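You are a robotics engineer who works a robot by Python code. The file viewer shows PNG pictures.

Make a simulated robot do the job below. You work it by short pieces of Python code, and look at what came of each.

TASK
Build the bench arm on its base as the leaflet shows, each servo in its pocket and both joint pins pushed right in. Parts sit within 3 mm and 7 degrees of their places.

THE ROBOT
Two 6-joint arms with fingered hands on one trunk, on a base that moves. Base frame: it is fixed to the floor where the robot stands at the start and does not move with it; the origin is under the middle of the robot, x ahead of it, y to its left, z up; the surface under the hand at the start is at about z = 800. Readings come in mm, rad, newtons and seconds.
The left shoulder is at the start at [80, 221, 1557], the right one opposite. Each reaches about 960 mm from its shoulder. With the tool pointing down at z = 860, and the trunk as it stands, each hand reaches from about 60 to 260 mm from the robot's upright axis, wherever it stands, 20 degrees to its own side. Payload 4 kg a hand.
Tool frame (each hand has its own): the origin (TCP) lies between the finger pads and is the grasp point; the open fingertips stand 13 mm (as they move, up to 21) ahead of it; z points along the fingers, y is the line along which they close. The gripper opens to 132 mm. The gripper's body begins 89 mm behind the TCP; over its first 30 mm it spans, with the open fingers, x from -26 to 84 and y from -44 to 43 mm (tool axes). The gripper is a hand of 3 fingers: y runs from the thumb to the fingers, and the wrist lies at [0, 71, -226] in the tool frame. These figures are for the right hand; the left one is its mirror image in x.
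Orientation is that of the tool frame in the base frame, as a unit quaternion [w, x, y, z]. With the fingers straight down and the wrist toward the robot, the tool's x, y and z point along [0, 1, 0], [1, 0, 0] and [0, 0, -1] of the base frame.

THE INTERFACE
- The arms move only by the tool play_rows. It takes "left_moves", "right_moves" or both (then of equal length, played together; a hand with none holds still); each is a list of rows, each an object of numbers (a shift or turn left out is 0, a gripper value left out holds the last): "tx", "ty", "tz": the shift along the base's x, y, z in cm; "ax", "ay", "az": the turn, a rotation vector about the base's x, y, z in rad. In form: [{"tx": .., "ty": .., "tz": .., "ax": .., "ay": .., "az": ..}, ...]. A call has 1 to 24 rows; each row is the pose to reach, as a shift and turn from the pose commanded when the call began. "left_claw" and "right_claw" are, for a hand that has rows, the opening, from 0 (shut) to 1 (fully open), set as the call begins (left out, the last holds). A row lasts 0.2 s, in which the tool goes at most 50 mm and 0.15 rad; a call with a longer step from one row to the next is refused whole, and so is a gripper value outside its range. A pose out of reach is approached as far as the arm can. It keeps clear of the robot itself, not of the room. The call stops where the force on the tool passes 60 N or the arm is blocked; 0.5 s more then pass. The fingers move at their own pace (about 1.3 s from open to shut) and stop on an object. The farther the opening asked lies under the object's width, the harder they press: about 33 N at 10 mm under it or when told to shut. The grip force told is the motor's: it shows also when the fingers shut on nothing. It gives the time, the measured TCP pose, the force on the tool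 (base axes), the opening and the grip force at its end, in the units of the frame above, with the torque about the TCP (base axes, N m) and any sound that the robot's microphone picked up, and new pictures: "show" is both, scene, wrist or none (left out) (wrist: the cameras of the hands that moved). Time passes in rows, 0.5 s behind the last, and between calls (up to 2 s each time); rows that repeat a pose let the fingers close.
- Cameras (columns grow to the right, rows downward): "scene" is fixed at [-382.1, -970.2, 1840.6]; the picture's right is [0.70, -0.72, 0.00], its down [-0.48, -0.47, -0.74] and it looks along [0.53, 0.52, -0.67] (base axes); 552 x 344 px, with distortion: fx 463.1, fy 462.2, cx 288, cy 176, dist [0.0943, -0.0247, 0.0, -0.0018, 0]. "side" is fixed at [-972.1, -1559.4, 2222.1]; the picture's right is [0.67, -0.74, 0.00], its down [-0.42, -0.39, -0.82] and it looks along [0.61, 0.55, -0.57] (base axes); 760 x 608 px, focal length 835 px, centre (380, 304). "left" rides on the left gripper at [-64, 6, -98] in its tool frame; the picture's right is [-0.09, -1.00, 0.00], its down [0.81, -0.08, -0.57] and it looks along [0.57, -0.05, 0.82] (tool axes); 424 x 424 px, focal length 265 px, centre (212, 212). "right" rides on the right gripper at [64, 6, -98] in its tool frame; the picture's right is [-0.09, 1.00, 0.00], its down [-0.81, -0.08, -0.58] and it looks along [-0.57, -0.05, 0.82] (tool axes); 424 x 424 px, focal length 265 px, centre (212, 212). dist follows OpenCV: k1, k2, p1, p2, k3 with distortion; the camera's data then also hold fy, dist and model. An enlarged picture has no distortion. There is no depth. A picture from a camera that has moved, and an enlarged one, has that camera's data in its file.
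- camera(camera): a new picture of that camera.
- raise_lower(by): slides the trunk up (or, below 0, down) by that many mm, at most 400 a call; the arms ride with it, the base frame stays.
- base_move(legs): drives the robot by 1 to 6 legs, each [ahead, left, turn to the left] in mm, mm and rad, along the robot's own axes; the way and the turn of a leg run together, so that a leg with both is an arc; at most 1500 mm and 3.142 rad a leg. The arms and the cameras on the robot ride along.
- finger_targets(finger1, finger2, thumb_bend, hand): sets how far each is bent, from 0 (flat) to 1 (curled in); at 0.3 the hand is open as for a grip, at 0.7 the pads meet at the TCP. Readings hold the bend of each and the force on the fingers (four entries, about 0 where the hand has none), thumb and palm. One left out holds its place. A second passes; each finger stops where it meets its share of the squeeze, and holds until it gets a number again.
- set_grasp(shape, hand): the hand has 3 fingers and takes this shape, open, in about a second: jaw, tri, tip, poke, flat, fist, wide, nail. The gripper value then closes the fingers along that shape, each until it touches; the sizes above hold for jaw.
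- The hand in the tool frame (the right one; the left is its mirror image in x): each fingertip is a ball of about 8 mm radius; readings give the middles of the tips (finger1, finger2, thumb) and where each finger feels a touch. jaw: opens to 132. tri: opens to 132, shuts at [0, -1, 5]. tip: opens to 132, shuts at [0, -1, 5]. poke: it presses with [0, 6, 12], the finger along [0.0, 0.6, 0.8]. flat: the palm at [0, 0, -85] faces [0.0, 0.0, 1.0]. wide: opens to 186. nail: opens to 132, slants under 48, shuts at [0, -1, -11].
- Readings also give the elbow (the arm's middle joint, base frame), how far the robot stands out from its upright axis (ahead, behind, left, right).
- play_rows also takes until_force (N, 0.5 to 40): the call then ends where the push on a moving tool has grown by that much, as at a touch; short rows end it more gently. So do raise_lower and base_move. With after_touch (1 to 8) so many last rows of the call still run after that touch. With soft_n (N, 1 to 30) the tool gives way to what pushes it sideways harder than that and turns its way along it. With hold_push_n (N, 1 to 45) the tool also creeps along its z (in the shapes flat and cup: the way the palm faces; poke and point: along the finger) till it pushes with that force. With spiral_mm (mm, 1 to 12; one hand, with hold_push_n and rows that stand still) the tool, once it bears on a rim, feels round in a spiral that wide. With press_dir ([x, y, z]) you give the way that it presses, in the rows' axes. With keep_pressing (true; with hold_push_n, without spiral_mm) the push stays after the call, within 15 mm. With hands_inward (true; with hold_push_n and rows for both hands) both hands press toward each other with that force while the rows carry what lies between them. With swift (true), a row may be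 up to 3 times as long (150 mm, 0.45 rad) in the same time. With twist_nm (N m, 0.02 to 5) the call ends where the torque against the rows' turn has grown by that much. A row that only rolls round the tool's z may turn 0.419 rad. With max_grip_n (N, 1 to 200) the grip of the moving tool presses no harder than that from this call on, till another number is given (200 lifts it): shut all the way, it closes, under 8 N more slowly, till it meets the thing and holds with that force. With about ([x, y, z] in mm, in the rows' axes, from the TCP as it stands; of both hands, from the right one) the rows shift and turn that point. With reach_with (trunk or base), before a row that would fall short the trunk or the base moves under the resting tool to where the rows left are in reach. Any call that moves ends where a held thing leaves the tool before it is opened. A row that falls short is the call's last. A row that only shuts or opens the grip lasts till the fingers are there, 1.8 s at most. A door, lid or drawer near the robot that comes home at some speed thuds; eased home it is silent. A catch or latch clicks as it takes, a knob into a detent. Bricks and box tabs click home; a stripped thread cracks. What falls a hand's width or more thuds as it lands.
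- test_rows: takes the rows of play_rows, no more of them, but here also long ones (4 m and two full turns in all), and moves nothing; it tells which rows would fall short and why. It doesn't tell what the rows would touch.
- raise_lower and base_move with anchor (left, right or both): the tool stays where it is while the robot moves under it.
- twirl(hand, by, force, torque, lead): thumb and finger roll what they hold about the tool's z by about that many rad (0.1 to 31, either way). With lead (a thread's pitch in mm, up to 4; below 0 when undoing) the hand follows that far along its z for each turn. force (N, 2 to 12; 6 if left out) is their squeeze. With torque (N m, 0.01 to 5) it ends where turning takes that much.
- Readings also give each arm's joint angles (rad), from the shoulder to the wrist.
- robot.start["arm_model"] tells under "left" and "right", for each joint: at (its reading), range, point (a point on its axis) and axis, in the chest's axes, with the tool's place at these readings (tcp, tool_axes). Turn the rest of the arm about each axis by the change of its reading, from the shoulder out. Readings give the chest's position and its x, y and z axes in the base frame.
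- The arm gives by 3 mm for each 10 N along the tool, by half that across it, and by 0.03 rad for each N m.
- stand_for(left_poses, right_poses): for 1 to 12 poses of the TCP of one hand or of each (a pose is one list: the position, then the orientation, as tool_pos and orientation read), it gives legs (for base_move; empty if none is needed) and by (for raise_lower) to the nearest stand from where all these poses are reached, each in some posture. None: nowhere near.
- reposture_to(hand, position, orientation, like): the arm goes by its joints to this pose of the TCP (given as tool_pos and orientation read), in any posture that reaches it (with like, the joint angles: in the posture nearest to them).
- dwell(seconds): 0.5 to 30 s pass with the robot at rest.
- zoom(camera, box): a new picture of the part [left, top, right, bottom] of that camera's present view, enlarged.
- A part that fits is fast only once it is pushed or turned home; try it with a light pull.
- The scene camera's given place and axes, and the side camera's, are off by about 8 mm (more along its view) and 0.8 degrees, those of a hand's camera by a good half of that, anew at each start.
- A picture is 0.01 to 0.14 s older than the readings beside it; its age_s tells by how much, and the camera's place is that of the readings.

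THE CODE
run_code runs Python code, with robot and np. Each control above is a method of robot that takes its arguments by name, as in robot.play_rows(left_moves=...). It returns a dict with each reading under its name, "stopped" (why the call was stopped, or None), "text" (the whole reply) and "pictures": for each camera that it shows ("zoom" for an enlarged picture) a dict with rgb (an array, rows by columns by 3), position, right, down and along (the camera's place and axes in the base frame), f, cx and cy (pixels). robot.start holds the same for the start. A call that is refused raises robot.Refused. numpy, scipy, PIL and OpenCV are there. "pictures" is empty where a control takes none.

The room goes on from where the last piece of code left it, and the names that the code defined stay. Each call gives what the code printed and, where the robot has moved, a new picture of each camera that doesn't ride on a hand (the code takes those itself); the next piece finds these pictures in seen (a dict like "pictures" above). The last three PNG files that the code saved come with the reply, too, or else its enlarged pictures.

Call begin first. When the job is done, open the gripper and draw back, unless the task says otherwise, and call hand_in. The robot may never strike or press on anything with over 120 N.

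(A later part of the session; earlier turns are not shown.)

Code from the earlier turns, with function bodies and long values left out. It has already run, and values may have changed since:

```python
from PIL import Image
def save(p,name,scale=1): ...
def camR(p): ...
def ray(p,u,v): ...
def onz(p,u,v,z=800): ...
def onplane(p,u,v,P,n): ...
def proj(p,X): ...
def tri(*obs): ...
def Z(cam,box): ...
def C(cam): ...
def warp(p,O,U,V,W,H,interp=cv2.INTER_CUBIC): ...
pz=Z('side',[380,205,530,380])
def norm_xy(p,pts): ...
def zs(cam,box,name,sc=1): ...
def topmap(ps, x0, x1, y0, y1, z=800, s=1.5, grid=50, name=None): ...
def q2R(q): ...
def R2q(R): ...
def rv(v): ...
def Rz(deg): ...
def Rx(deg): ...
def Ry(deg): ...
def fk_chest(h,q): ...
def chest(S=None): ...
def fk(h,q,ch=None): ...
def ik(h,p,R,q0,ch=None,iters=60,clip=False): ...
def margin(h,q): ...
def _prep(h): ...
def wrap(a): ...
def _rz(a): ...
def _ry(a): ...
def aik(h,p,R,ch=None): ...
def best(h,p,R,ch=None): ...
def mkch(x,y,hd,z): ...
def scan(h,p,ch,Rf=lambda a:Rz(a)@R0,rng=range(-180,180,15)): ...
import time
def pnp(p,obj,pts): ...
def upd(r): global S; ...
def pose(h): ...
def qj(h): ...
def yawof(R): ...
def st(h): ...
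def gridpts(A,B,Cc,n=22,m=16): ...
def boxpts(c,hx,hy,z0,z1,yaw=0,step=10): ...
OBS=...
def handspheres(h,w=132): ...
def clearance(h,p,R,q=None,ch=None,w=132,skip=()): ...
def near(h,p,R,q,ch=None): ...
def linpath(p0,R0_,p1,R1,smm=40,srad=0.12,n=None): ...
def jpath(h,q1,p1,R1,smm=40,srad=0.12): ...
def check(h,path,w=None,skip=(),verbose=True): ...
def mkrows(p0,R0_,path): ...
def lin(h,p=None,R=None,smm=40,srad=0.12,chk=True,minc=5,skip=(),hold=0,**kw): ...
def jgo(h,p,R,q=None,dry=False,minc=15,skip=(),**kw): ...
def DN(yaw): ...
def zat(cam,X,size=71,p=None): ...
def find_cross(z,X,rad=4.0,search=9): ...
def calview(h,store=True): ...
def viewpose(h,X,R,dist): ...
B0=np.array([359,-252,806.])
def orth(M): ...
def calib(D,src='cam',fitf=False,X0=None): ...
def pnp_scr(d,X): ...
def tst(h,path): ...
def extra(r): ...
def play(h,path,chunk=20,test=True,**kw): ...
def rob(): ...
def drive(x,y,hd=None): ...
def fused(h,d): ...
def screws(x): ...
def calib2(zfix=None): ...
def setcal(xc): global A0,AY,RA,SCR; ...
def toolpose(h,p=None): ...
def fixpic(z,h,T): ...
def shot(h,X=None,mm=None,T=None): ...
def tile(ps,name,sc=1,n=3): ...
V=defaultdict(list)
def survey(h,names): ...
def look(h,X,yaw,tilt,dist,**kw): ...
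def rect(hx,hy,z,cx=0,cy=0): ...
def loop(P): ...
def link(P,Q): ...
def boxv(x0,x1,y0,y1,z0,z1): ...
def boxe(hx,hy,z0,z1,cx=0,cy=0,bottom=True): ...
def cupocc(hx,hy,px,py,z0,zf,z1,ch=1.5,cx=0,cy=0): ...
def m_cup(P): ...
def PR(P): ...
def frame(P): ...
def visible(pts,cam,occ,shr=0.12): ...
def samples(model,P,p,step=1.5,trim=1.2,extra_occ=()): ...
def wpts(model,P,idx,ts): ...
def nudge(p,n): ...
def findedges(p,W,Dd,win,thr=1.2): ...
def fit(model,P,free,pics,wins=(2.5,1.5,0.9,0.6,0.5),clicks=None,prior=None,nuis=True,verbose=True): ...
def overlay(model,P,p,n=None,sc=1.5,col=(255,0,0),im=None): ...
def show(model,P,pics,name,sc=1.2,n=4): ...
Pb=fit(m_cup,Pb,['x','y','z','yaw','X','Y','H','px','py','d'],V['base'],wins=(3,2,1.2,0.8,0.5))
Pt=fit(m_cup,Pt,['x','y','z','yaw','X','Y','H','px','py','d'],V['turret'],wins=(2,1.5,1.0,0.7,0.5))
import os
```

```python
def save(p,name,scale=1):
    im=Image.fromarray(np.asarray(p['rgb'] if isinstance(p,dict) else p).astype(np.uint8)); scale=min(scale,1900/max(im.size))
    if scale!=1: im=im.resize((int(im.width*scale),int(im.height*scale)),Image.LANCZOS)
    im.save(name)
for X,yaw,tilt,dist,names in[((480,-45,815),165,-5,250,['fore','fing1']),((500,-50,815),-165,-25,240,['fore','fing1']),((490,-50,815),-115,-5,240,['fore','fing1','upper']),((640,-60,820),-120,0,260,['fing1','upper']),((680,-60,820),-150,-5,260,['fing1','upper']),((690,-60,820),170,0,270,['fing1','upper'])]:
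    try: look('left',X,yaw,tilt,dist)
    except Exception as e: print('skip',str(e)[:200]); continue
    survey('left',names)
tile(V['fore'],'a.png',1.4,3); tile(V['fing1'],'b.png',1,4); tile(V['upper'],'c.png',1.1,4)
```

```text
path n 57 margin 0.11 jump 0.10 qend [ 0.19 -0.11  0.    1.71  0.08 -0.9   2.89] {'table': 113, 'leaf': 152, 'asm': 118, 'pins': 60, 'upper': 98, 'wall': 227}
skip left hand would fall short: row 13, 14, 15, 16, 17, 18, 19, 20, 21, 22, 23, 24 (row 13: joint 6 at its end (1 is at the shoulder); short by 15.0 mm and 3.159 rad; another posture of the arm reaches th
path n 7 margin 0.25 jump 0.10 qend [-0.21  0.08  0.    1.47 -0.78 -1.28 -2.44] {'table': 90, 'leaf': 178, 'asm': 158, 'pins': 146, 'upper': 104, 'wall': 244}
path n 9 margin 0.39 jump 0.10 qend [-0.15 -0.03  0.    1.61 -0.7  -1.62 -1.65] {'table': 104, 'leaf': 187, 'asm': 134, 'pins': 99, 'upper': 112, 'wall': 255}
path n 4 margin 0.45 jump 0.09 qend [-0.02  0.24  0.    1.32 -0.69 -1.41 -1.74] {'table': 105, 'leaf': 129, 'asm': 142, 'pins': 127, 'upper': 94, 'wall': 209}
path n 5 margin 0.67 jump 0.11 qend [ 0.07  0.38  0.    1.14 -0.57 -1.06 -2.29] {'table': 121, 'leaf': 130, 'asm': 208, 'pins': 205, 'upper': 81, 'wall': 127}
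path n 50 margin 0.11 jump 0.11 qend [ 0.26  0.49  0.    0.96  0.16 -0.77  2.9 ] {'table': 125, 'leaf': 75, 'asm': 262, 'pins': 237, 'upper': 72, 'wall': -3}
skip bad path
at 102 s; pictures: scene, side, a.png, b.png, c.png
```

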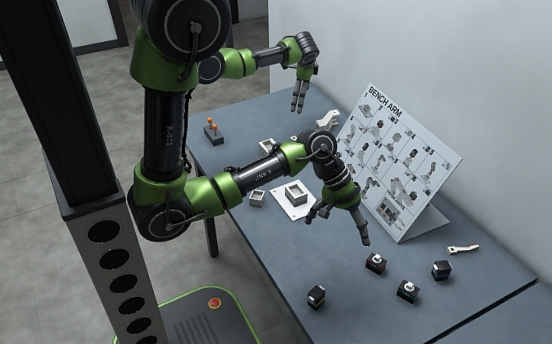

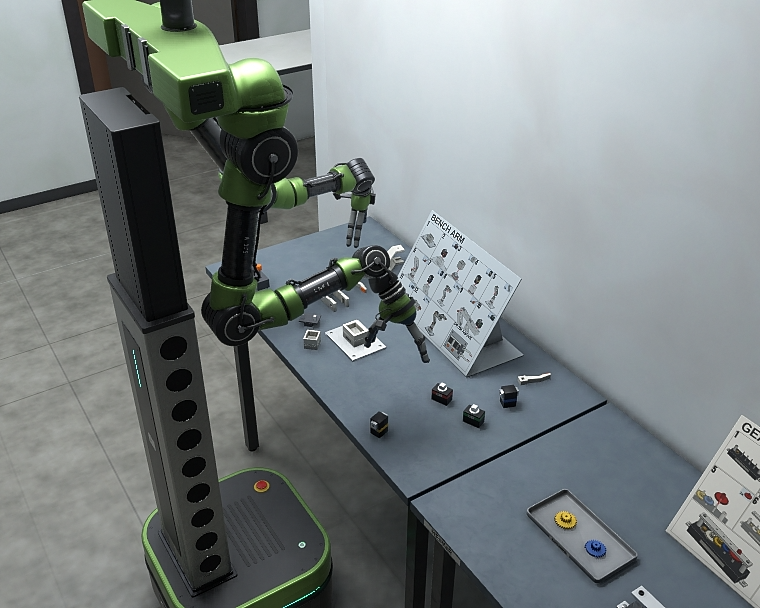

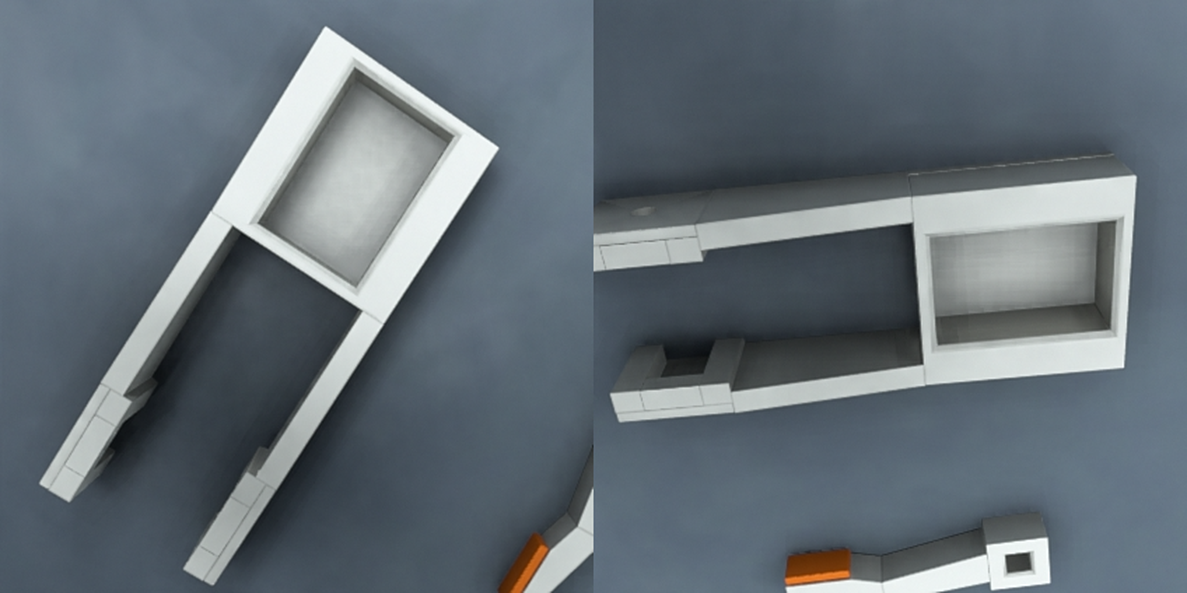

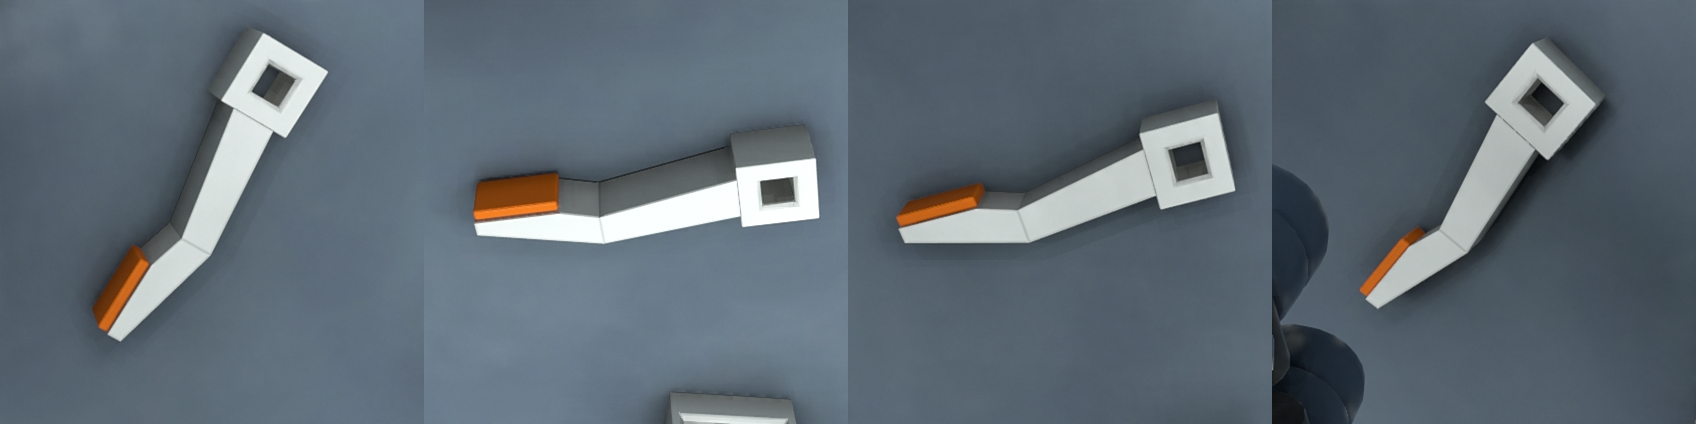

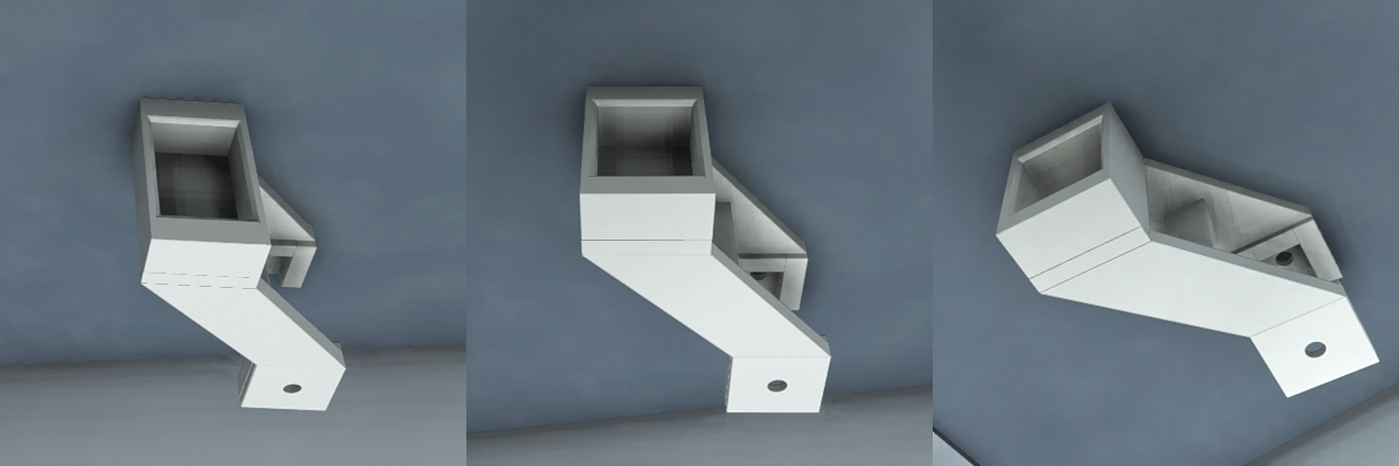

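```python
def play(h,path,chunk=20,test=True,**kw):
    for i in range(0,len(path),chunk):
        if test:
            t=tst(h,path[i:i+chunk])
            if t: raise Exception(t)
        p0,R0_=pose(h) if i==0 else path[i-1]
        r=upd(robot.play_rows(**{h+'_moves':mkrows(p0,R0_,path[i:i+chunk])},**kw)); extra(r)
        if r['stopped'] or 'short' in r['text']: print('STOPPED',r['stopped']); return r
    return r
def jgo(h,p,R,q=None,dry=False,minc=15,skip=(),far=False,**kw):
    p=np.array(p,float)
    if q is None:
        sol=[s for s in aik(h,p,R) if margin(h,s)>0.02]
        if not sol: raise Exception('no ik')
        q=min(sol,key=lambda s:np.abs(s-qj(h)).sum())
    path=jpath(h,q,p,R); c=check(h,path,skip=skip)
    if dry: return path
    if np.abs(q-qj(h)).max()>2.2 and not far: raise Exception('far flip')
    if c is None or c[0]<-0.03 or c[1]>0.8 or min(v for k,v in c[2].items() if k not in skip)<minc: raise Exception('bad path')
    return play(h,path,**kw)
def T3(pics,sc,*uv):
    w=424*sc; obs=[]
    for u,v in uv:
        k=int(u//w); obs.append((pics[k],(u-k*w)/sc,v/sc))
    X,e=tri(*obs); return X,max(e)
vf=V['fore']
for n,c in dict(c1=((325,27),(1136,176)),c2=((498,148),(1124,367)),c3=((211,211),(912,195)),c4=((383,322),(926,384)),e1=((212,585),(619,421)),e2=((184,570),(612,393)),s1=((274,488),(735,412)),s0=((103,383),(696,224))).items(): print(n,*T3(vf,1.4,*c))
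v1=V['fing1']
for n,c in dict(h1=((263,33),(814,158),(1218,112),(1540,43)),h2=((327,72),(819,217),(1234,190),(1597,100)),h3=((286,137),(742,227),(1161,209),(1546,160)),h4=((221,98),(736,167),(1143,131),(1485,102)),k1=((210,254),(604,243),(1030,241),(1467,251)),k0=((181,237),(599,216),(1018,209),(1441,229)),tip=((120,341),(478,236),(905,242),(1378,308))).items(): print(n,*T3(v1,1,*c))
vu=V['upper']
for n,c in dict(a=((151,238),(581,193),(996,234)),b=((270,244),(715,193),(1110,176)),a0=((141,98),(587,86),(1014,151)),b0=((244,103),(702,86),(1108,102)),c=((141,283),(582,255),(1040,293)),d=((256,288),(711,254),(1150,240)),e=((254,365),(732,357),(1250,337)),f=((345,368),(830,356),(1346,296)),g=((242,407),(727,412),(1287,397)),h=((326,410),(819,412),(1379,361)),hole=((292,388),(777,385),(1315,349))).items(): print(n,*T3(vu,1.1,*c))
```

```text
c1 [450.79  26.58 824.23] 0.1329739541526674
c2 [501.7   14.31 824.11] 0.1669573517622597
c3 [437.79 -25.63 823.3 ] 0.10508558452569894
c4 [488.93 -37.86 824.21] 0.08669763800695508
e1 [ 469.01 -119.69  830.11] 0.12962813388422495
e2 [ 460.7  -117.86  829.69] 0.19964495490180703
s1 [476.19 -88.16 831.35] 0.1800859138598563
s0 [425.82 -76.54 828.65] 0.056631192577414675
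h1 [563.25 -19.16 812.33] 0.4153356309114935
h2 [581.75 -22.61 814.06] 0.37004109790863315
h3 [578.1  -42.14 814.91] 0.6873733830972689
h4 [558.76 -38.27 814.07] 0.9669629288695131
k1 [571.68 -77.55 814.41] 0.30825245685236385
k0 [563.09 -76.11 813.59] 0.558545728833027
tip [ 558.11 -107.68  814.65] 0.44951397947062
a [649.97 -82.47 852.95] 0.2825444511850876
b [665.5  -48.22 852.95] 0.15968278431995794
a0 [649.64 -82.14 801.64] 0.28300707348441323
b0 [665.18 -48.07 801.59] 0.6371399038556654
c [671.62 -92.57 853.5 ] 0.13407202186361997
d [686.86 -57.99 853.65] 0.13949741676941924
e [734.87 -69.57 852.88] 0.4310422735587897
f [747.51 -40.02 853.18] 0.22410375521401776
g [760.46 -80.87 854.05] 0.20084463541889408
h [773.89 -52.23 853.85] 0.20267022831554515
hole [754.04 -60.6  853.63] 0.1277238806396601
at 102 s; pictures: none, as the robot has not moved
```

```python
for X,yaw,tilt,dist in[((378,175,860),-90,-15,240),((378,175,860),-60,5,250),((378,175,860),-40,-15,240)]:
    try: look('left',X,yaw,tilt,dist)
    except Exception as e: print('skip',str(e)[:200]); continue
    survey('left',['pins'])
for X,yaw,tilt,dist,names in[((322,-640,820),90,5,250,['red','green','blue']),((322,-620,820),60,-5,260,['red','green','blue']),((322,-640,820),110,30,250,['red','green','blue'])]:
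    try: look('right',X,yaw,tilt,dist)
    except Exception as e: print('skip',str(e)[:200]); continue
    survey('right',names)
tile(V['pins'],'a.png',1.3,3); tile(V['red']+V['green'],'b.png',1.3,3); tile(V['blue'],'c.png',1.3,3)
```

```text
path n 10 margin 0.24 jump 0.08 qend [ 0.43 -0.18  0.    1.89 -0.75 -1.76 -1.96] {'table': 122, 'leaf': 178, 'asm': 266, 'pins': 59, 'upper': 105, 'wall': 160}
path n 6 margin 0.12 jump 0.13 qend [ 0.29 -0.37  0.    2.02 -0.68 -1.88 -1.18] {'table': 145, 'leaf': 355, 'asm': 284, 'pins': 79, 'upper': 310, 'wall': 400}
skip no ik
path n 4 margin 0.59 jump 0.12 qend [ 0.27 -0.06  0.    1.67 -0.65 -1.33 -2.07] {'table': 119, 'leaf': 208, 'asm': 237, 'pins': 606, 'upper': 541, 'wall': 342}
path n 6 margin 0.38 jump 0.14 qend [ 0.1  -0.16  0.    1.76 -0.71 -1.62 -1.41] {'table': 112, 'leaf': 196, 'asm': 228, 'pins': 617, 'upper': 520, 'wall': 346}
path n 10 margin 0.40 jump 0.10 qend [ 0.08  0.2   0.    1.34 -0.84 -1.42 -2.38] {'table': 106, 'leaf': 147, 'asm': 229, 'pins': 616, 'upper': 507, 'wall': 238}
at 115 s; pictures: scene, side, a.png, b.png, c.png
```

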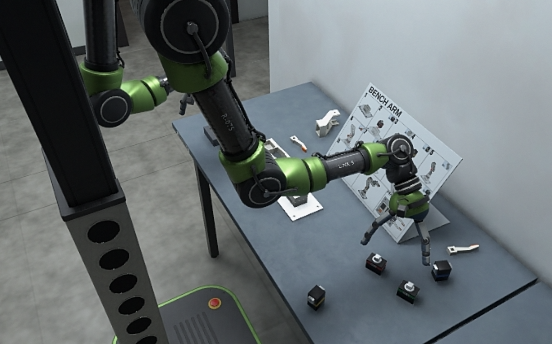

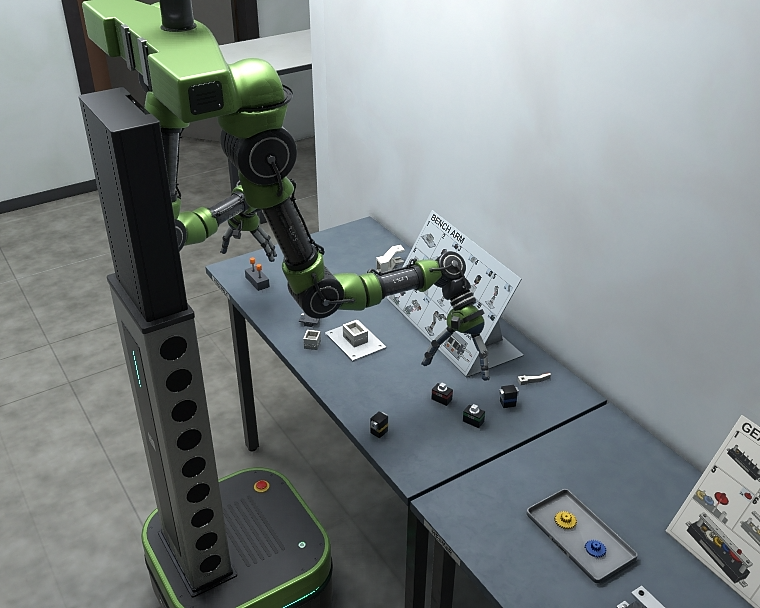

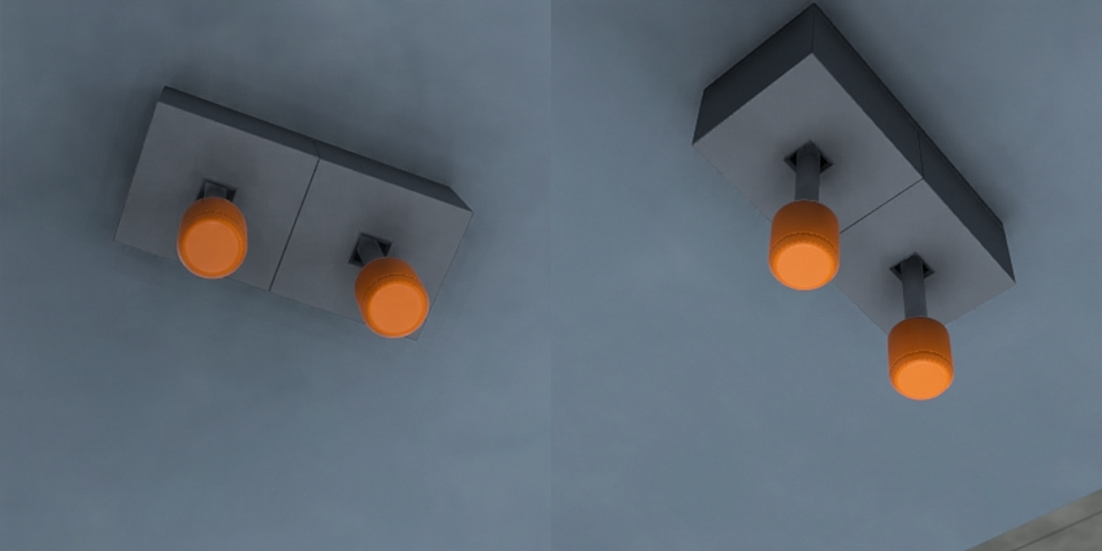

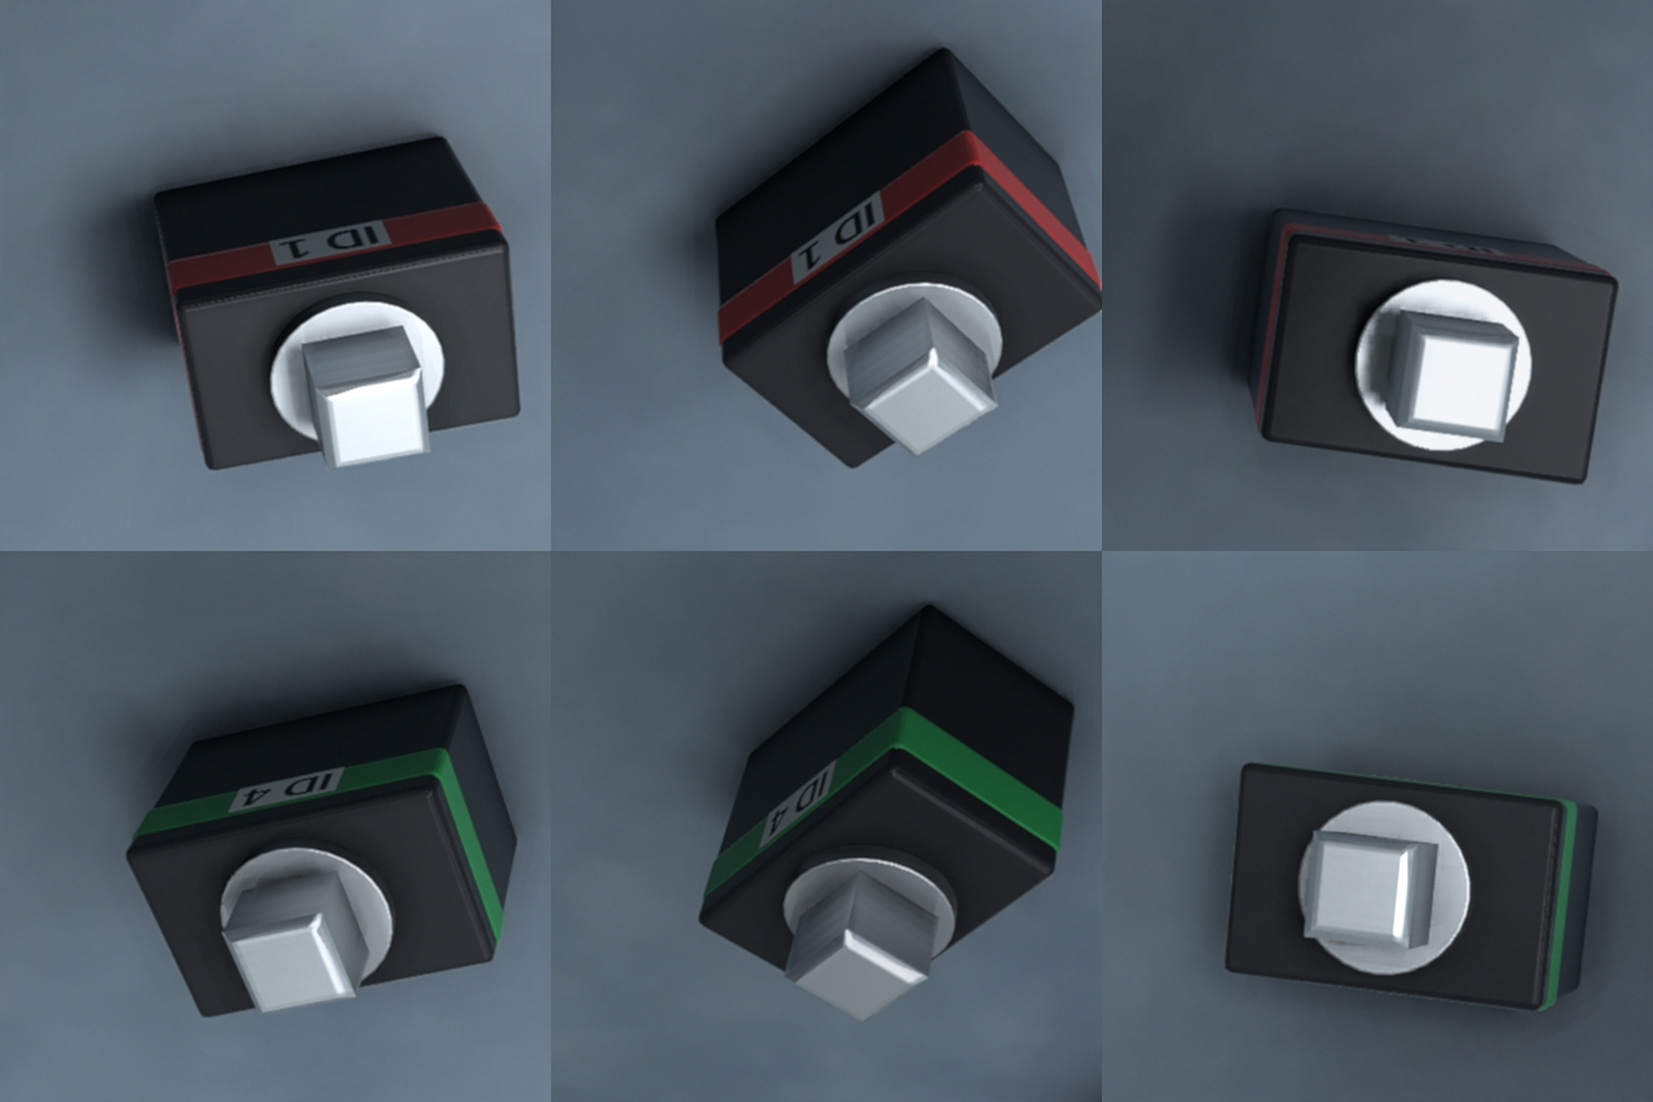

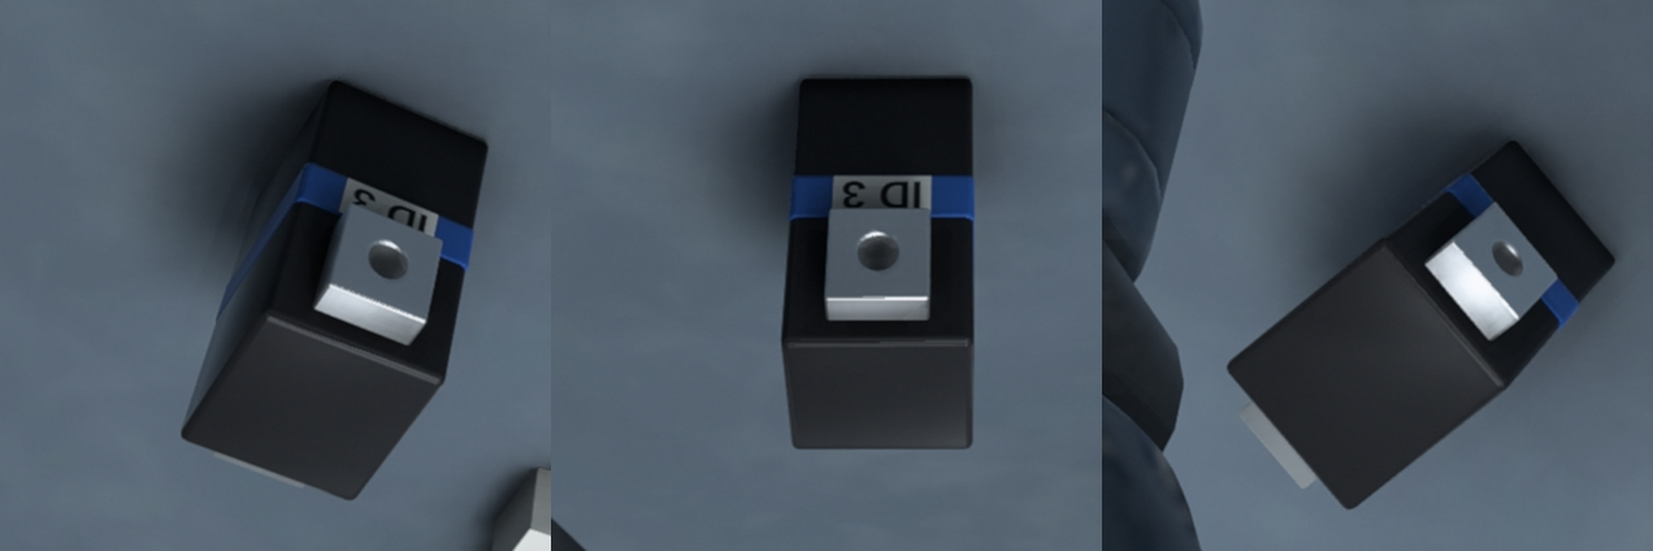

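```python
def circ(r,z,n=16,cx=0,cy=0): a=np.arange(n)*2*np.pi/n; return np.stack([cx+r*np.cos(a),cy+r*np.sin(a),0*a+z],1)
def circx(r,x,cy,cz,n=12): a=np.arange(n)*2*np.pi/n; return np.stack([0*a+x,cy+r*np.cos(a),cz+r*np.sin(a)],1)
def m_sv(P):   # flat servo; outline set in by the bevel
    b=P.get('bev',0.3); hx,hy,H=P['X']/2,P['Y']/2,P['H']; s=P['s']/2; zt=H+P['hh']
    a0,a1=rect(hx-b,hy-b,b),rect(hx-b,hy-b,H-b)
    E=loop(a0)+loop(a1)+link(a0,a1)+loop(rect(hx+.2,hy+.2,P['b0']))+loop(rect(hx+.2,hy+.2,P['b1']))
    E+=loop(circ(P['r']*1.006,H+P['dh'],24))+link(rect(s,s,H+P['dh']),rect(s,s,zt-1.2))+loop(rect(s,s,zt-1.2))
    return E,[boxv(-hx+b,hx-b,-hy+b,hy-b,b,H-b),np.vstack([rect(s,s,H),rect(s,s,zt-1.2),rect(s-1.2,s-1.2,zt)]),np.vstack([circ(P['r']-.2,H),circ(P['r']-.2,H+P['dh'])])]
def m_sj(P):   # joint servo
    b=P.get('bev',0.3); hx,hy,H=P['X']/2,P['Y']/2,P['H']; s=P['s']/2; za=P['za']; t=P['t']
    a0,a1=rect(hx-b,hy-b,b),rect(hx-b,hy-b,H-b)
    E=loop(a0)+loop(a1)+link(a0,a1)+loop(rect(hx+.2,hy+.2,P['b0']))+loop(rect(hx+.2,hy+.2,P['b1'])); O=[boxv(-hx+b,hx-b,-hy+b,hy-b,b,H-b)]
    for sg in(-1,1):
        E+=boxe(t/2,s,za-s,za+s,cx=sg*(hx+t/2))+loop(circx(P['r'],sg*(hx+t),0,za)); O.append(boxv(sg*(hx-1),sg*(hx+t),-s,s,za-s,za+s))
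    return E,O
vr=V['red']
print(T3(vr,1.3,(208,470),(853,468),(1263,440)),T3(vr,1.3,(521,413),(1585,485)),T3(vr,1.3,(178,296),(722,350),(1290,237)),T3(vr,1.3,(444,137),(945,47)),T3(vr,1.3,(375,425),(925,410),(1467,385)))
print(T3(V['green'],1.3,(290,965),(857,975),(1355,890)) if False else T3(V['green'],1.3,(290,965-551),(857,975-551),(1355,890-551)))
vbl=V['blue']
print(T3(vbl,1.3,(181,436),(794,448),(1227,368)),T3(vbl,1.3,(353,500),(972,447),(1349,510)),T3(vbl,1.3,(444,380),(974,343),(1505,384)),T3(vbl,1.3,(488,143),(972,79),(1615,259)),T3(vbl,1.3,(388,260),(878,251),(1508,258)))
print(T3(V['pins'],1.3,(212,247),(804,265)),T3(V['pins'],1.3,(394,306),(921,377)),T3(V['pins'],1.3,(157,101),(693,143)),T3(V['pins'],1.3,(473,211),(1015,283)))
```

```text
(array([ 350.35, -603.44,  834.32]), 0.6397085687956783) (array([ 344.35, -557.76,  833.35]), 0.2123067196591088) (array([ 321.6 , -607.51,  831.7 ]), 0.8087388554033305) (array([ 314.45, -563.08,  800.67]), 0.29924383044616343) (array([ 332.03, -582.88,  851.08]), 1.1069695212668218)
(array([ 322.02, -693.63,  848.49]), 0.48032346891594535)
(array([ 439.55, -738.52,  849.06]), 0.6988580950005667) (array([ 456.47, -714.78,  849.05]), 0.4575421910416806) (array([ 429.52, -695.7 ,  849.1 ]), 0.14991763204994812) (array([ 429.66, -695.84,  799.91]), 0.2836040574415919) (array([ 415.78, -703.84,  837.49]), 0.5617737805607678)
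(array([364.37, 158.6 , 872.8 ]), 0.42972672403043854) (array([375.51, 201.66, 872.82]), 0.30154095507633955) (array([340.32, 132.91, 877.52]), 14.073760406772966) (array([362.26, 228.64, 829.04]), 0.1518434169950128)
at 115 s; pictures: none, as the robot has not moved
```

```python
Pr=dict(x=332,y=-583,z=800.5,yaw=8,X=30,Y=46,H=33.5,s=14,hh=14,dh=1.5,r=12,b0=22,b1=30)
Pr=fit(m_sv,Pr,['x','y','z','yaw','X','Y','H','s','hh','dh','r','b0','b1'],V['red'],wins=(3,2,1.5,1.0,0.7,0.5))
Pg=dict(Pr); Pg.update(x=322,y=-693.6)
Pg=fit(m_sv,Pg,['x','y','z','yaw'],V['green'],wins=(3,2,1.5))
Pg=fit(m_sv,Pg,['x','y','z','yaw','X','Y','H','s','hh','dh','r','b0','b1'],V['green'],wins=(1.5,1.0,0.7,0.5))
tile([overlay(m_sv,Pr,p,n,1.3) for p,n in zip(V['red'],Pr['_N'])]+[overlay(m_sv,Pg,p,n,1.3) for p,n in zip(V['green'],Pg['_N'])],'a.png')
Pbl=dict(x=434.5,y=-717,z=800,yaw=-35.4,X=34,Y=30,H=49.5,s=17,za=37.5,t=5.5,r=3.5,b0=20,b1=28)
Pbl=fit(m_sj,Pbl,['x','y','z','yaw','X','Y','H','s','za','t','r','b0','b1'],V['blue'],wins=(2,1.5,1.0,0.7,0.5))
show(m_sj,Pbl,V['blue'],'b.png',1.3)
```

```text
x=332.48±0.55 y=-583.22±0.32 z=799.86±1.10 yaw=8.30±0.09 X=29.92±0.14 Y=45.98±0.20 H=35.57±0.21 s=13.97±0.09 hh=15.20±0.13 dh=3.06±0.15 r=12.06±0.07 b0=23.24±0.16 b1=31.57±0.18 | inl ['309/346', '311/334', '260/359'] | nuis max 1.0
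x=321.69±0.32 y=-693.18±0.32 z=799.69±0.33 yaw=8.79±0.07 | inl ['284/342', '285/333', '240/355'] | nuis max 1.1
x=321.65±0.52 y=-693.07±0.53 z=799.56±1.11 yaw=8.78±0.08 X=29.77±0.14 Y=45.82±0.21 H=35.77±0.20 s=14.07±0.10 hh=15.25±0.14 dh=3.06±0.14 r=12.09±0.07 b0=23.42±0.15 b1=31.63±0.18 | inl ['322/342', '300/332', '255/355'] | nuis max 0.9
x=434.85±1.02 y=-717.19±0.66 z=799.53±1.18 yaw=-35.61±0.09 X=33.79±0.19 Y=30.17±0.15 H=49.81±0.24 s=16.11±0.10 za=37.90±0.20 t=6.11±0.08 r=3.21±0.08 b0=19.88±0.13 b1=27.91±0.17 | inl ['278/357', '284/315', '278/319'] | nuis max 0.8
at 115 s; pictures: a.png, b.png
```

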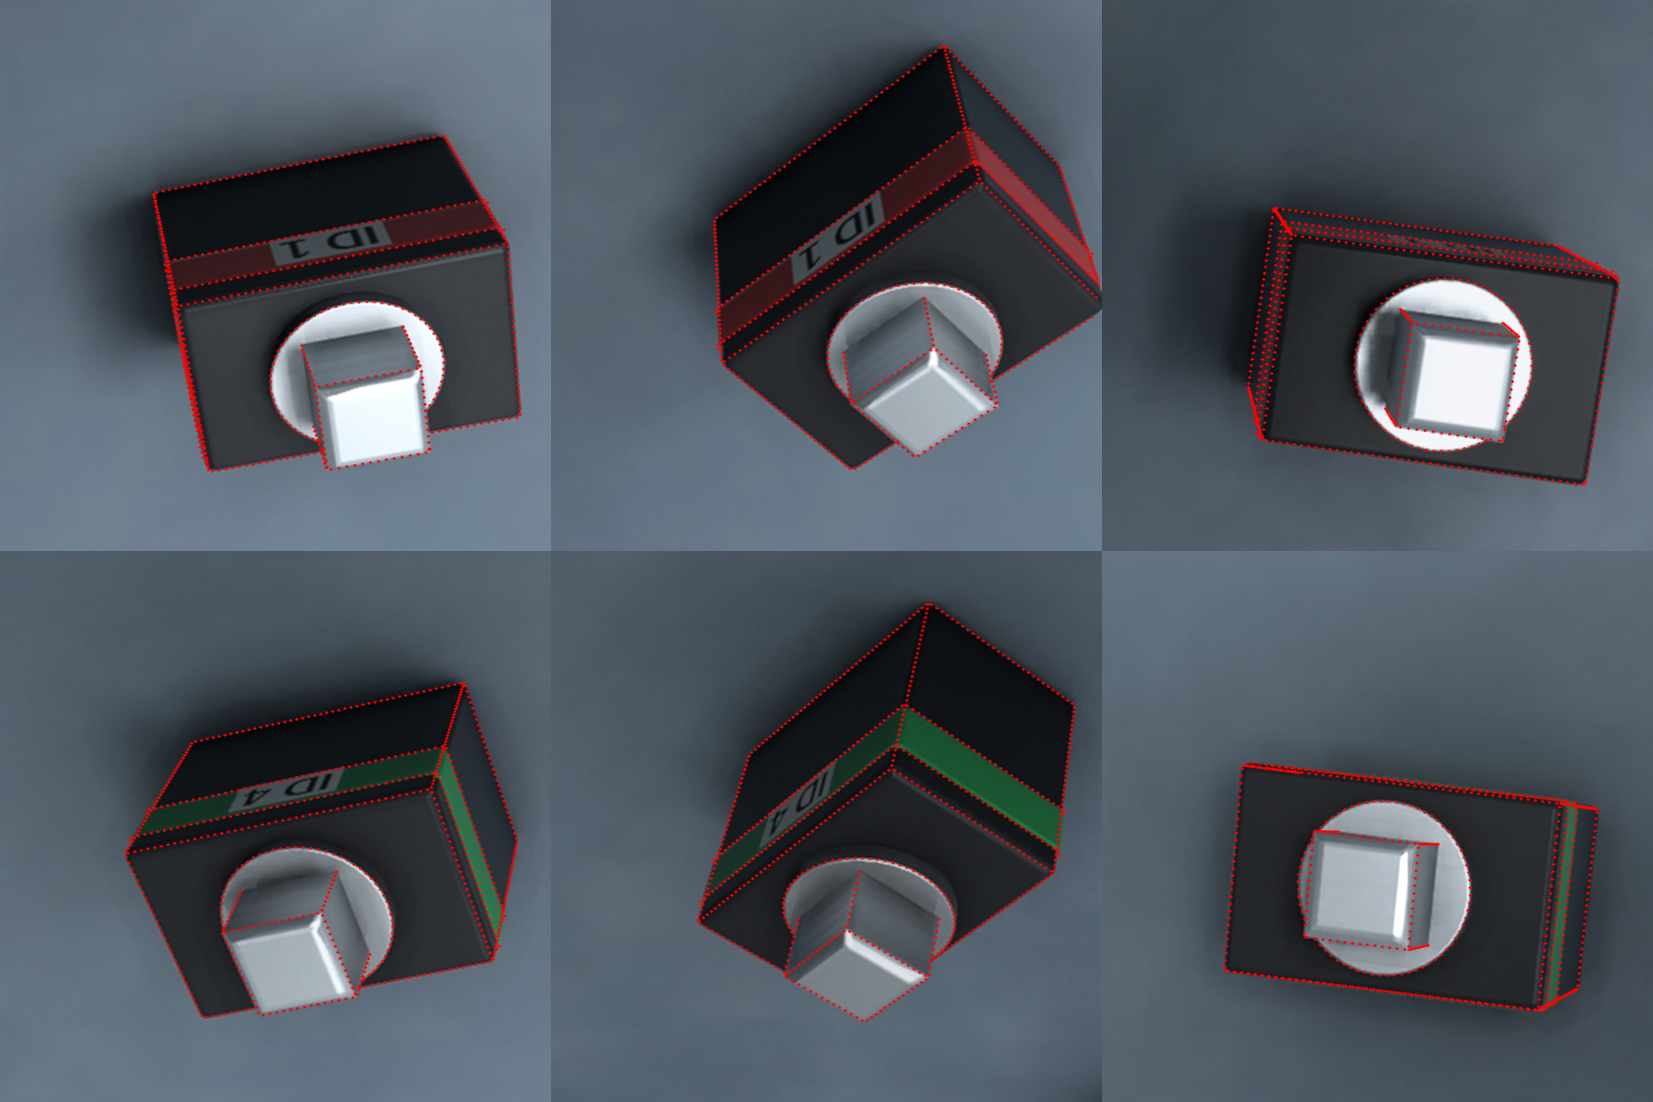

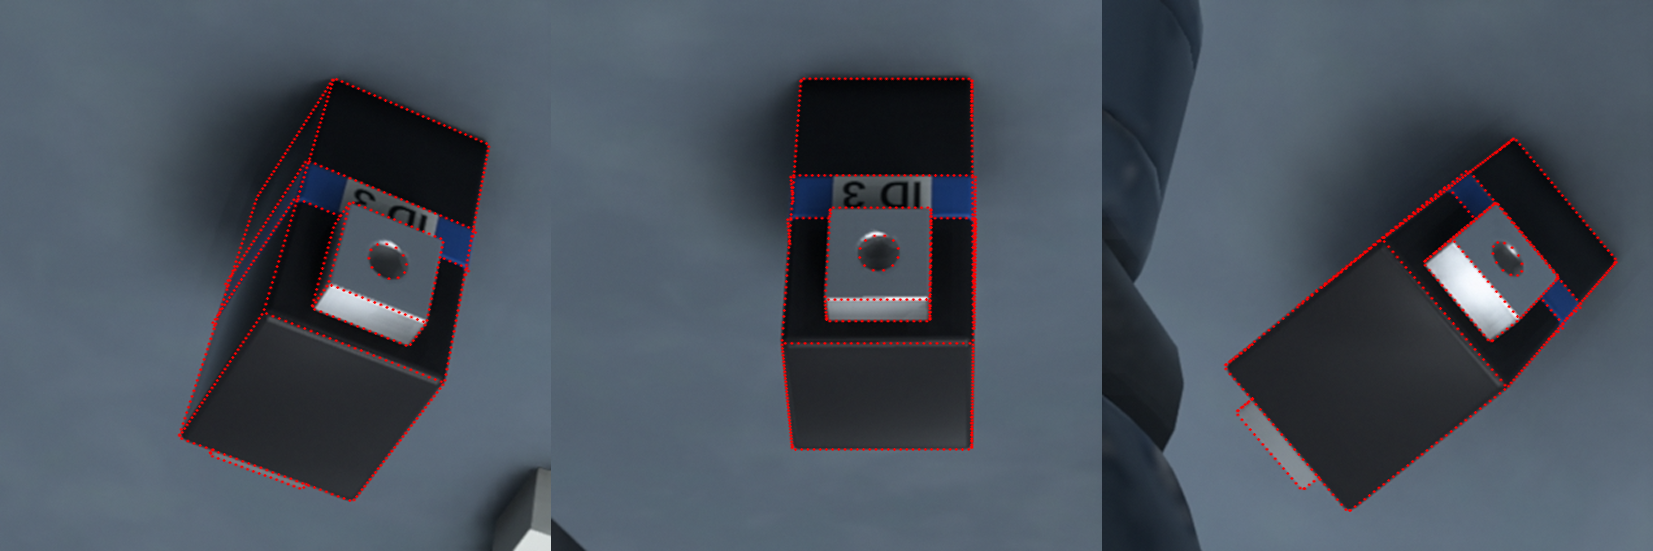

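```python
for k,(X,hx,hy,z1,yw) in dict(red=((332.5,-583.2),15,23,851,8),green=((321.7,-693.1),15,23,851,9),blue=((435,-717),23,15,850,-36),yellow=((130,-550),23,15,850,0),turret=((266.6,-174.3),21,19,835,32),fore=((463,-47),26,70,831,-13.5),palm=((338,-103),28,28,836,0)).items(): OBS[k]=boxpts(X,hx,hy,800,z1,yw)
OBS['asm']=boxpts(A0,23,31,800,848,AY); OBS['pins']=boxpts((370,180),20,45,800,873,-15); OBS['upper']=boxpts((712,-65),62,40,800,853,-24.5)
print(onz(pz,0,0,800)); pw=V['upper'][0]; W1,W2=onz(pw,2,368/1.1,800),onz(pw,422,347/1.1,800); print('table back edge',W1,W2,(W1-A0)@RA[:,0])
jgo('right',(230,-560,1000),DN(90))
pth=jgo('right',(280,-540,1000),DN(-140),dry=True); print(np.array([np.r_[p,R[:,2]*100] for p,R in pth])[::4].round().tolist())
```

```text
[910.63 327.16 800.  ]
table back edge [ 810.79 -198.4   800.  ] [865.12   7.52 800.  ] 423.20776661240404
path n 6 margin 0.50 jump 0.12 qend [ 0.12 -0.25  0.    2.04 -0.64 -1.5  -2.01] {'table': 133, 'leaf': 167, 'asm': 261, 'pins': 635, 'upper': 552, 'wall': 264, 'red': 88, 'green': 90, 'blue': 129, 'yellow': 132, 'turret': 319, 'fore': 440, 'palm': 387}
path n 39 margin 0.39 jump 0.11 qend [ 0.4  -0.12  0.    1.93  0.68 -1.62  1.89] {'table': 164, 'leaf': 160, 'asm': 247, 'pins': 617, 'upper': 523, 'wall': 252, 'red': 113, 'green': 135, 'blue': 186, 'yellow': 150, 'turret': 311, 'fore': 414, 'palm': 374}
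[[240.0, -557.0, 998.0, 8.0, 3.0, -100.0], [284.0, -547.0, 1000.0, 36.0, 8.0, -93.0], [322.0, -549.0, 1010.0, 58.0, 5.0, -81.0], [347.0, -563.0, 1024.0, 72.0, -7.0, -69.0], [358.0, -583.0, 1033.0, 76.0, -23.0, -60.0], [356.0, -603.0, 1035.0, 71.0, -39.0, -59.0], [343.0, -615.0, 1028.0, 58.0, -50.0, -64.0], [325.0, -615.0, 1016.0, 41.0, -51.0, -76.0], [304.0, -597.0, 1003.0, 22.0, -40.0, -89.0], [286.0, -562.0, 997.0, 6.0, -15.0, -99.0]]
at 117 s; pictures: scene, side
```

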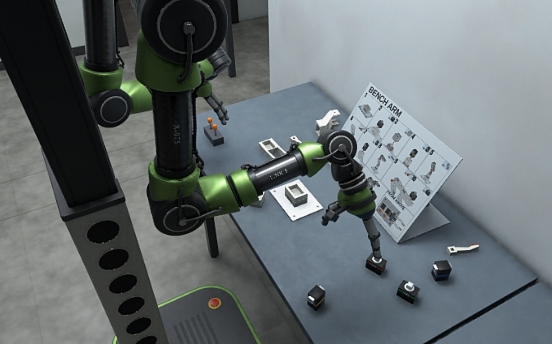

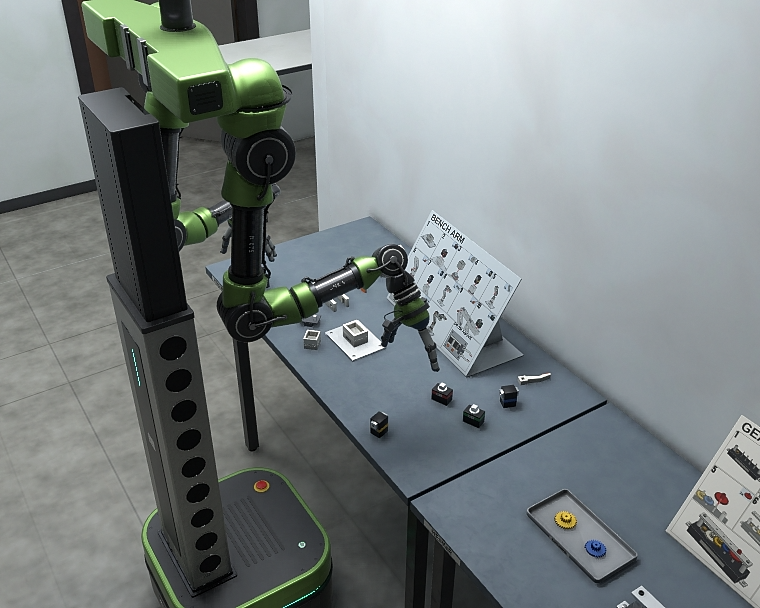

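```python
jgo('right',(280,-540,1000),DN(-140),far=True); st('right')
ims=[]
for yaw,tilt,dist in[(-120,30,270),(-105,10,260),(-85,25,250),(-135,0,270),(-100,-5,280)]:
    try: look('right',B0,yaw,tilt,dist,minc=30)
    except Exception as e: print('skip',str(e)[:200]); continue
    calview('right'); survey('right',['base']); ims.append(C('right'))
tile(ims,'a.png',0.8,5)
xc=calib2()
```

```text
path n 39 margin 0.39 jump 0.11 qend [ 0.4  -0.12  0.    1.93  0.68 -1.62  1.89] {'table': 164, 'leaf': 160, 'asm': 247, 'pins': 617, 'upper': 523, 'wall': 252, 'red': 113, 'green': 135, 'blue': 186, 'yellow': 150, 'turret': 311, 'fore': 414, 'palm': 374}
right pos [ 281.2 -538.6 1001. ] yaw -140.0 z [0.002, -0.001, -1.0] F [-0.7, -0.7, 0.8] T [-0.04, -0.02, 0.0] w 131.5 gf 0.1 q [ 0.4  -0.13  0.    1.95  0.68 -1.63  1.88] stop None chestz 1556.4
path n 9 margin 0.50 jump 0.14 qend [-0.64 -0.23  0.    1.82  0.15 -0.75  2.21] {'table': 139, 'leaf': 158, 'asm': 98, 'pins': 339, 'upper': 274, 'wall': 300, 'red': 125, 'green': 169, 'blue': 239, 'yellow': 153, 'turret': 158, 'fore': 147, 'palm': 137}
4 screws; cam in tool [ 65.28   5.6  -99.09] tool-fk [ 4.26 -0.27 -2.9 ]
path n 5 margin 0.79 jump 0.13 qend [-0.38  0.05  0.    1.54  0.63 -1.22  1.77] {'table': 112, 'leaf': 143, 'asm': 76, 'pins': 336, 'upper': 242, 'wall': 260, 'red': 221, 'green': 326, 'blue': 342, 'yellow': 278, 'turret': 150, 'fore': 121, 'palm': 121}
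4 screws; cam in tool [ 65.7    4.99 -98.64] tool-fk [ 4.01  0.77 -1.93]
path n 5 margin 0.79 jump 0.12 qend [-0.39 -0.11  0.    1.68  0.74 -1.21  1.31] {'table': 115, 'leaf': 145, 'asm': 81, 'pins': 312, 'upper': 251, 'wall': 276, 'red': 223, 'green': 329, 'blue': 345, 'yellow': 300, 'turret': 122, 'fore': 121, 'palm': 102}
4 screws; cam in tool [ 64.12   4.99 -98.17] tool-fk [ 3.23 -0.31 -2.18]
path n 9 margin 0.75 jump 0.11 qend [-0.28  0.06  0.    1.53  0.53 -1.1   2.25] {'table': 109, 'leaf': 115, 'asm': 74, 'pins': 321, 'upper': 258, 'wall': 243, 'red': 184, 'green': 289, 'blue': 313, 'yellow': 265, 'turret': 129, 'fore': 124, 'palm': 107}
3 screws; cam in tool [ 65.14   4.82 -97.9 ] tool-fk [ 2.19 -0.61 -2.16]
path n 6 margin 0.59 jump 0.10 qend [-0.32  0.37  0.    1.11  0.71 -1.42  1.74] {'table': 105, 'leaf': 88, 'asm': 97, 'pins': 347, 'upper': 213, 'wall': 187, 'red': 186, 'green': 291, 'blue': 312, 'yellow': 274, 'turret': 194, 'fore': 117, 'palm': 151}
4 screws; cam in tool [ 64.09   6.01 -97.44] tool-fk [ 2.82  0.27 -2.27]
screws [ 359.04 -251.48  809.57  -14.88   83.78  123.71] [0.14 0.13 0.49 0.09 0.25 0.37]
right [-3.02  0.53  2.74  0.03  0.18  0.66] [0.48 0.26 0.79 0.05 0.09 0.15]
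left [ 5.77  2.95  0.83 -0.01 -0.12  0.33] [0.56 0.34 0.78 0.06 0.09 0.15]
rms 0.524103613804884 [0.84 0.69 0.84 0.39 0.33 0.71]
at 138 s; pictures: scene, side, a.png
```

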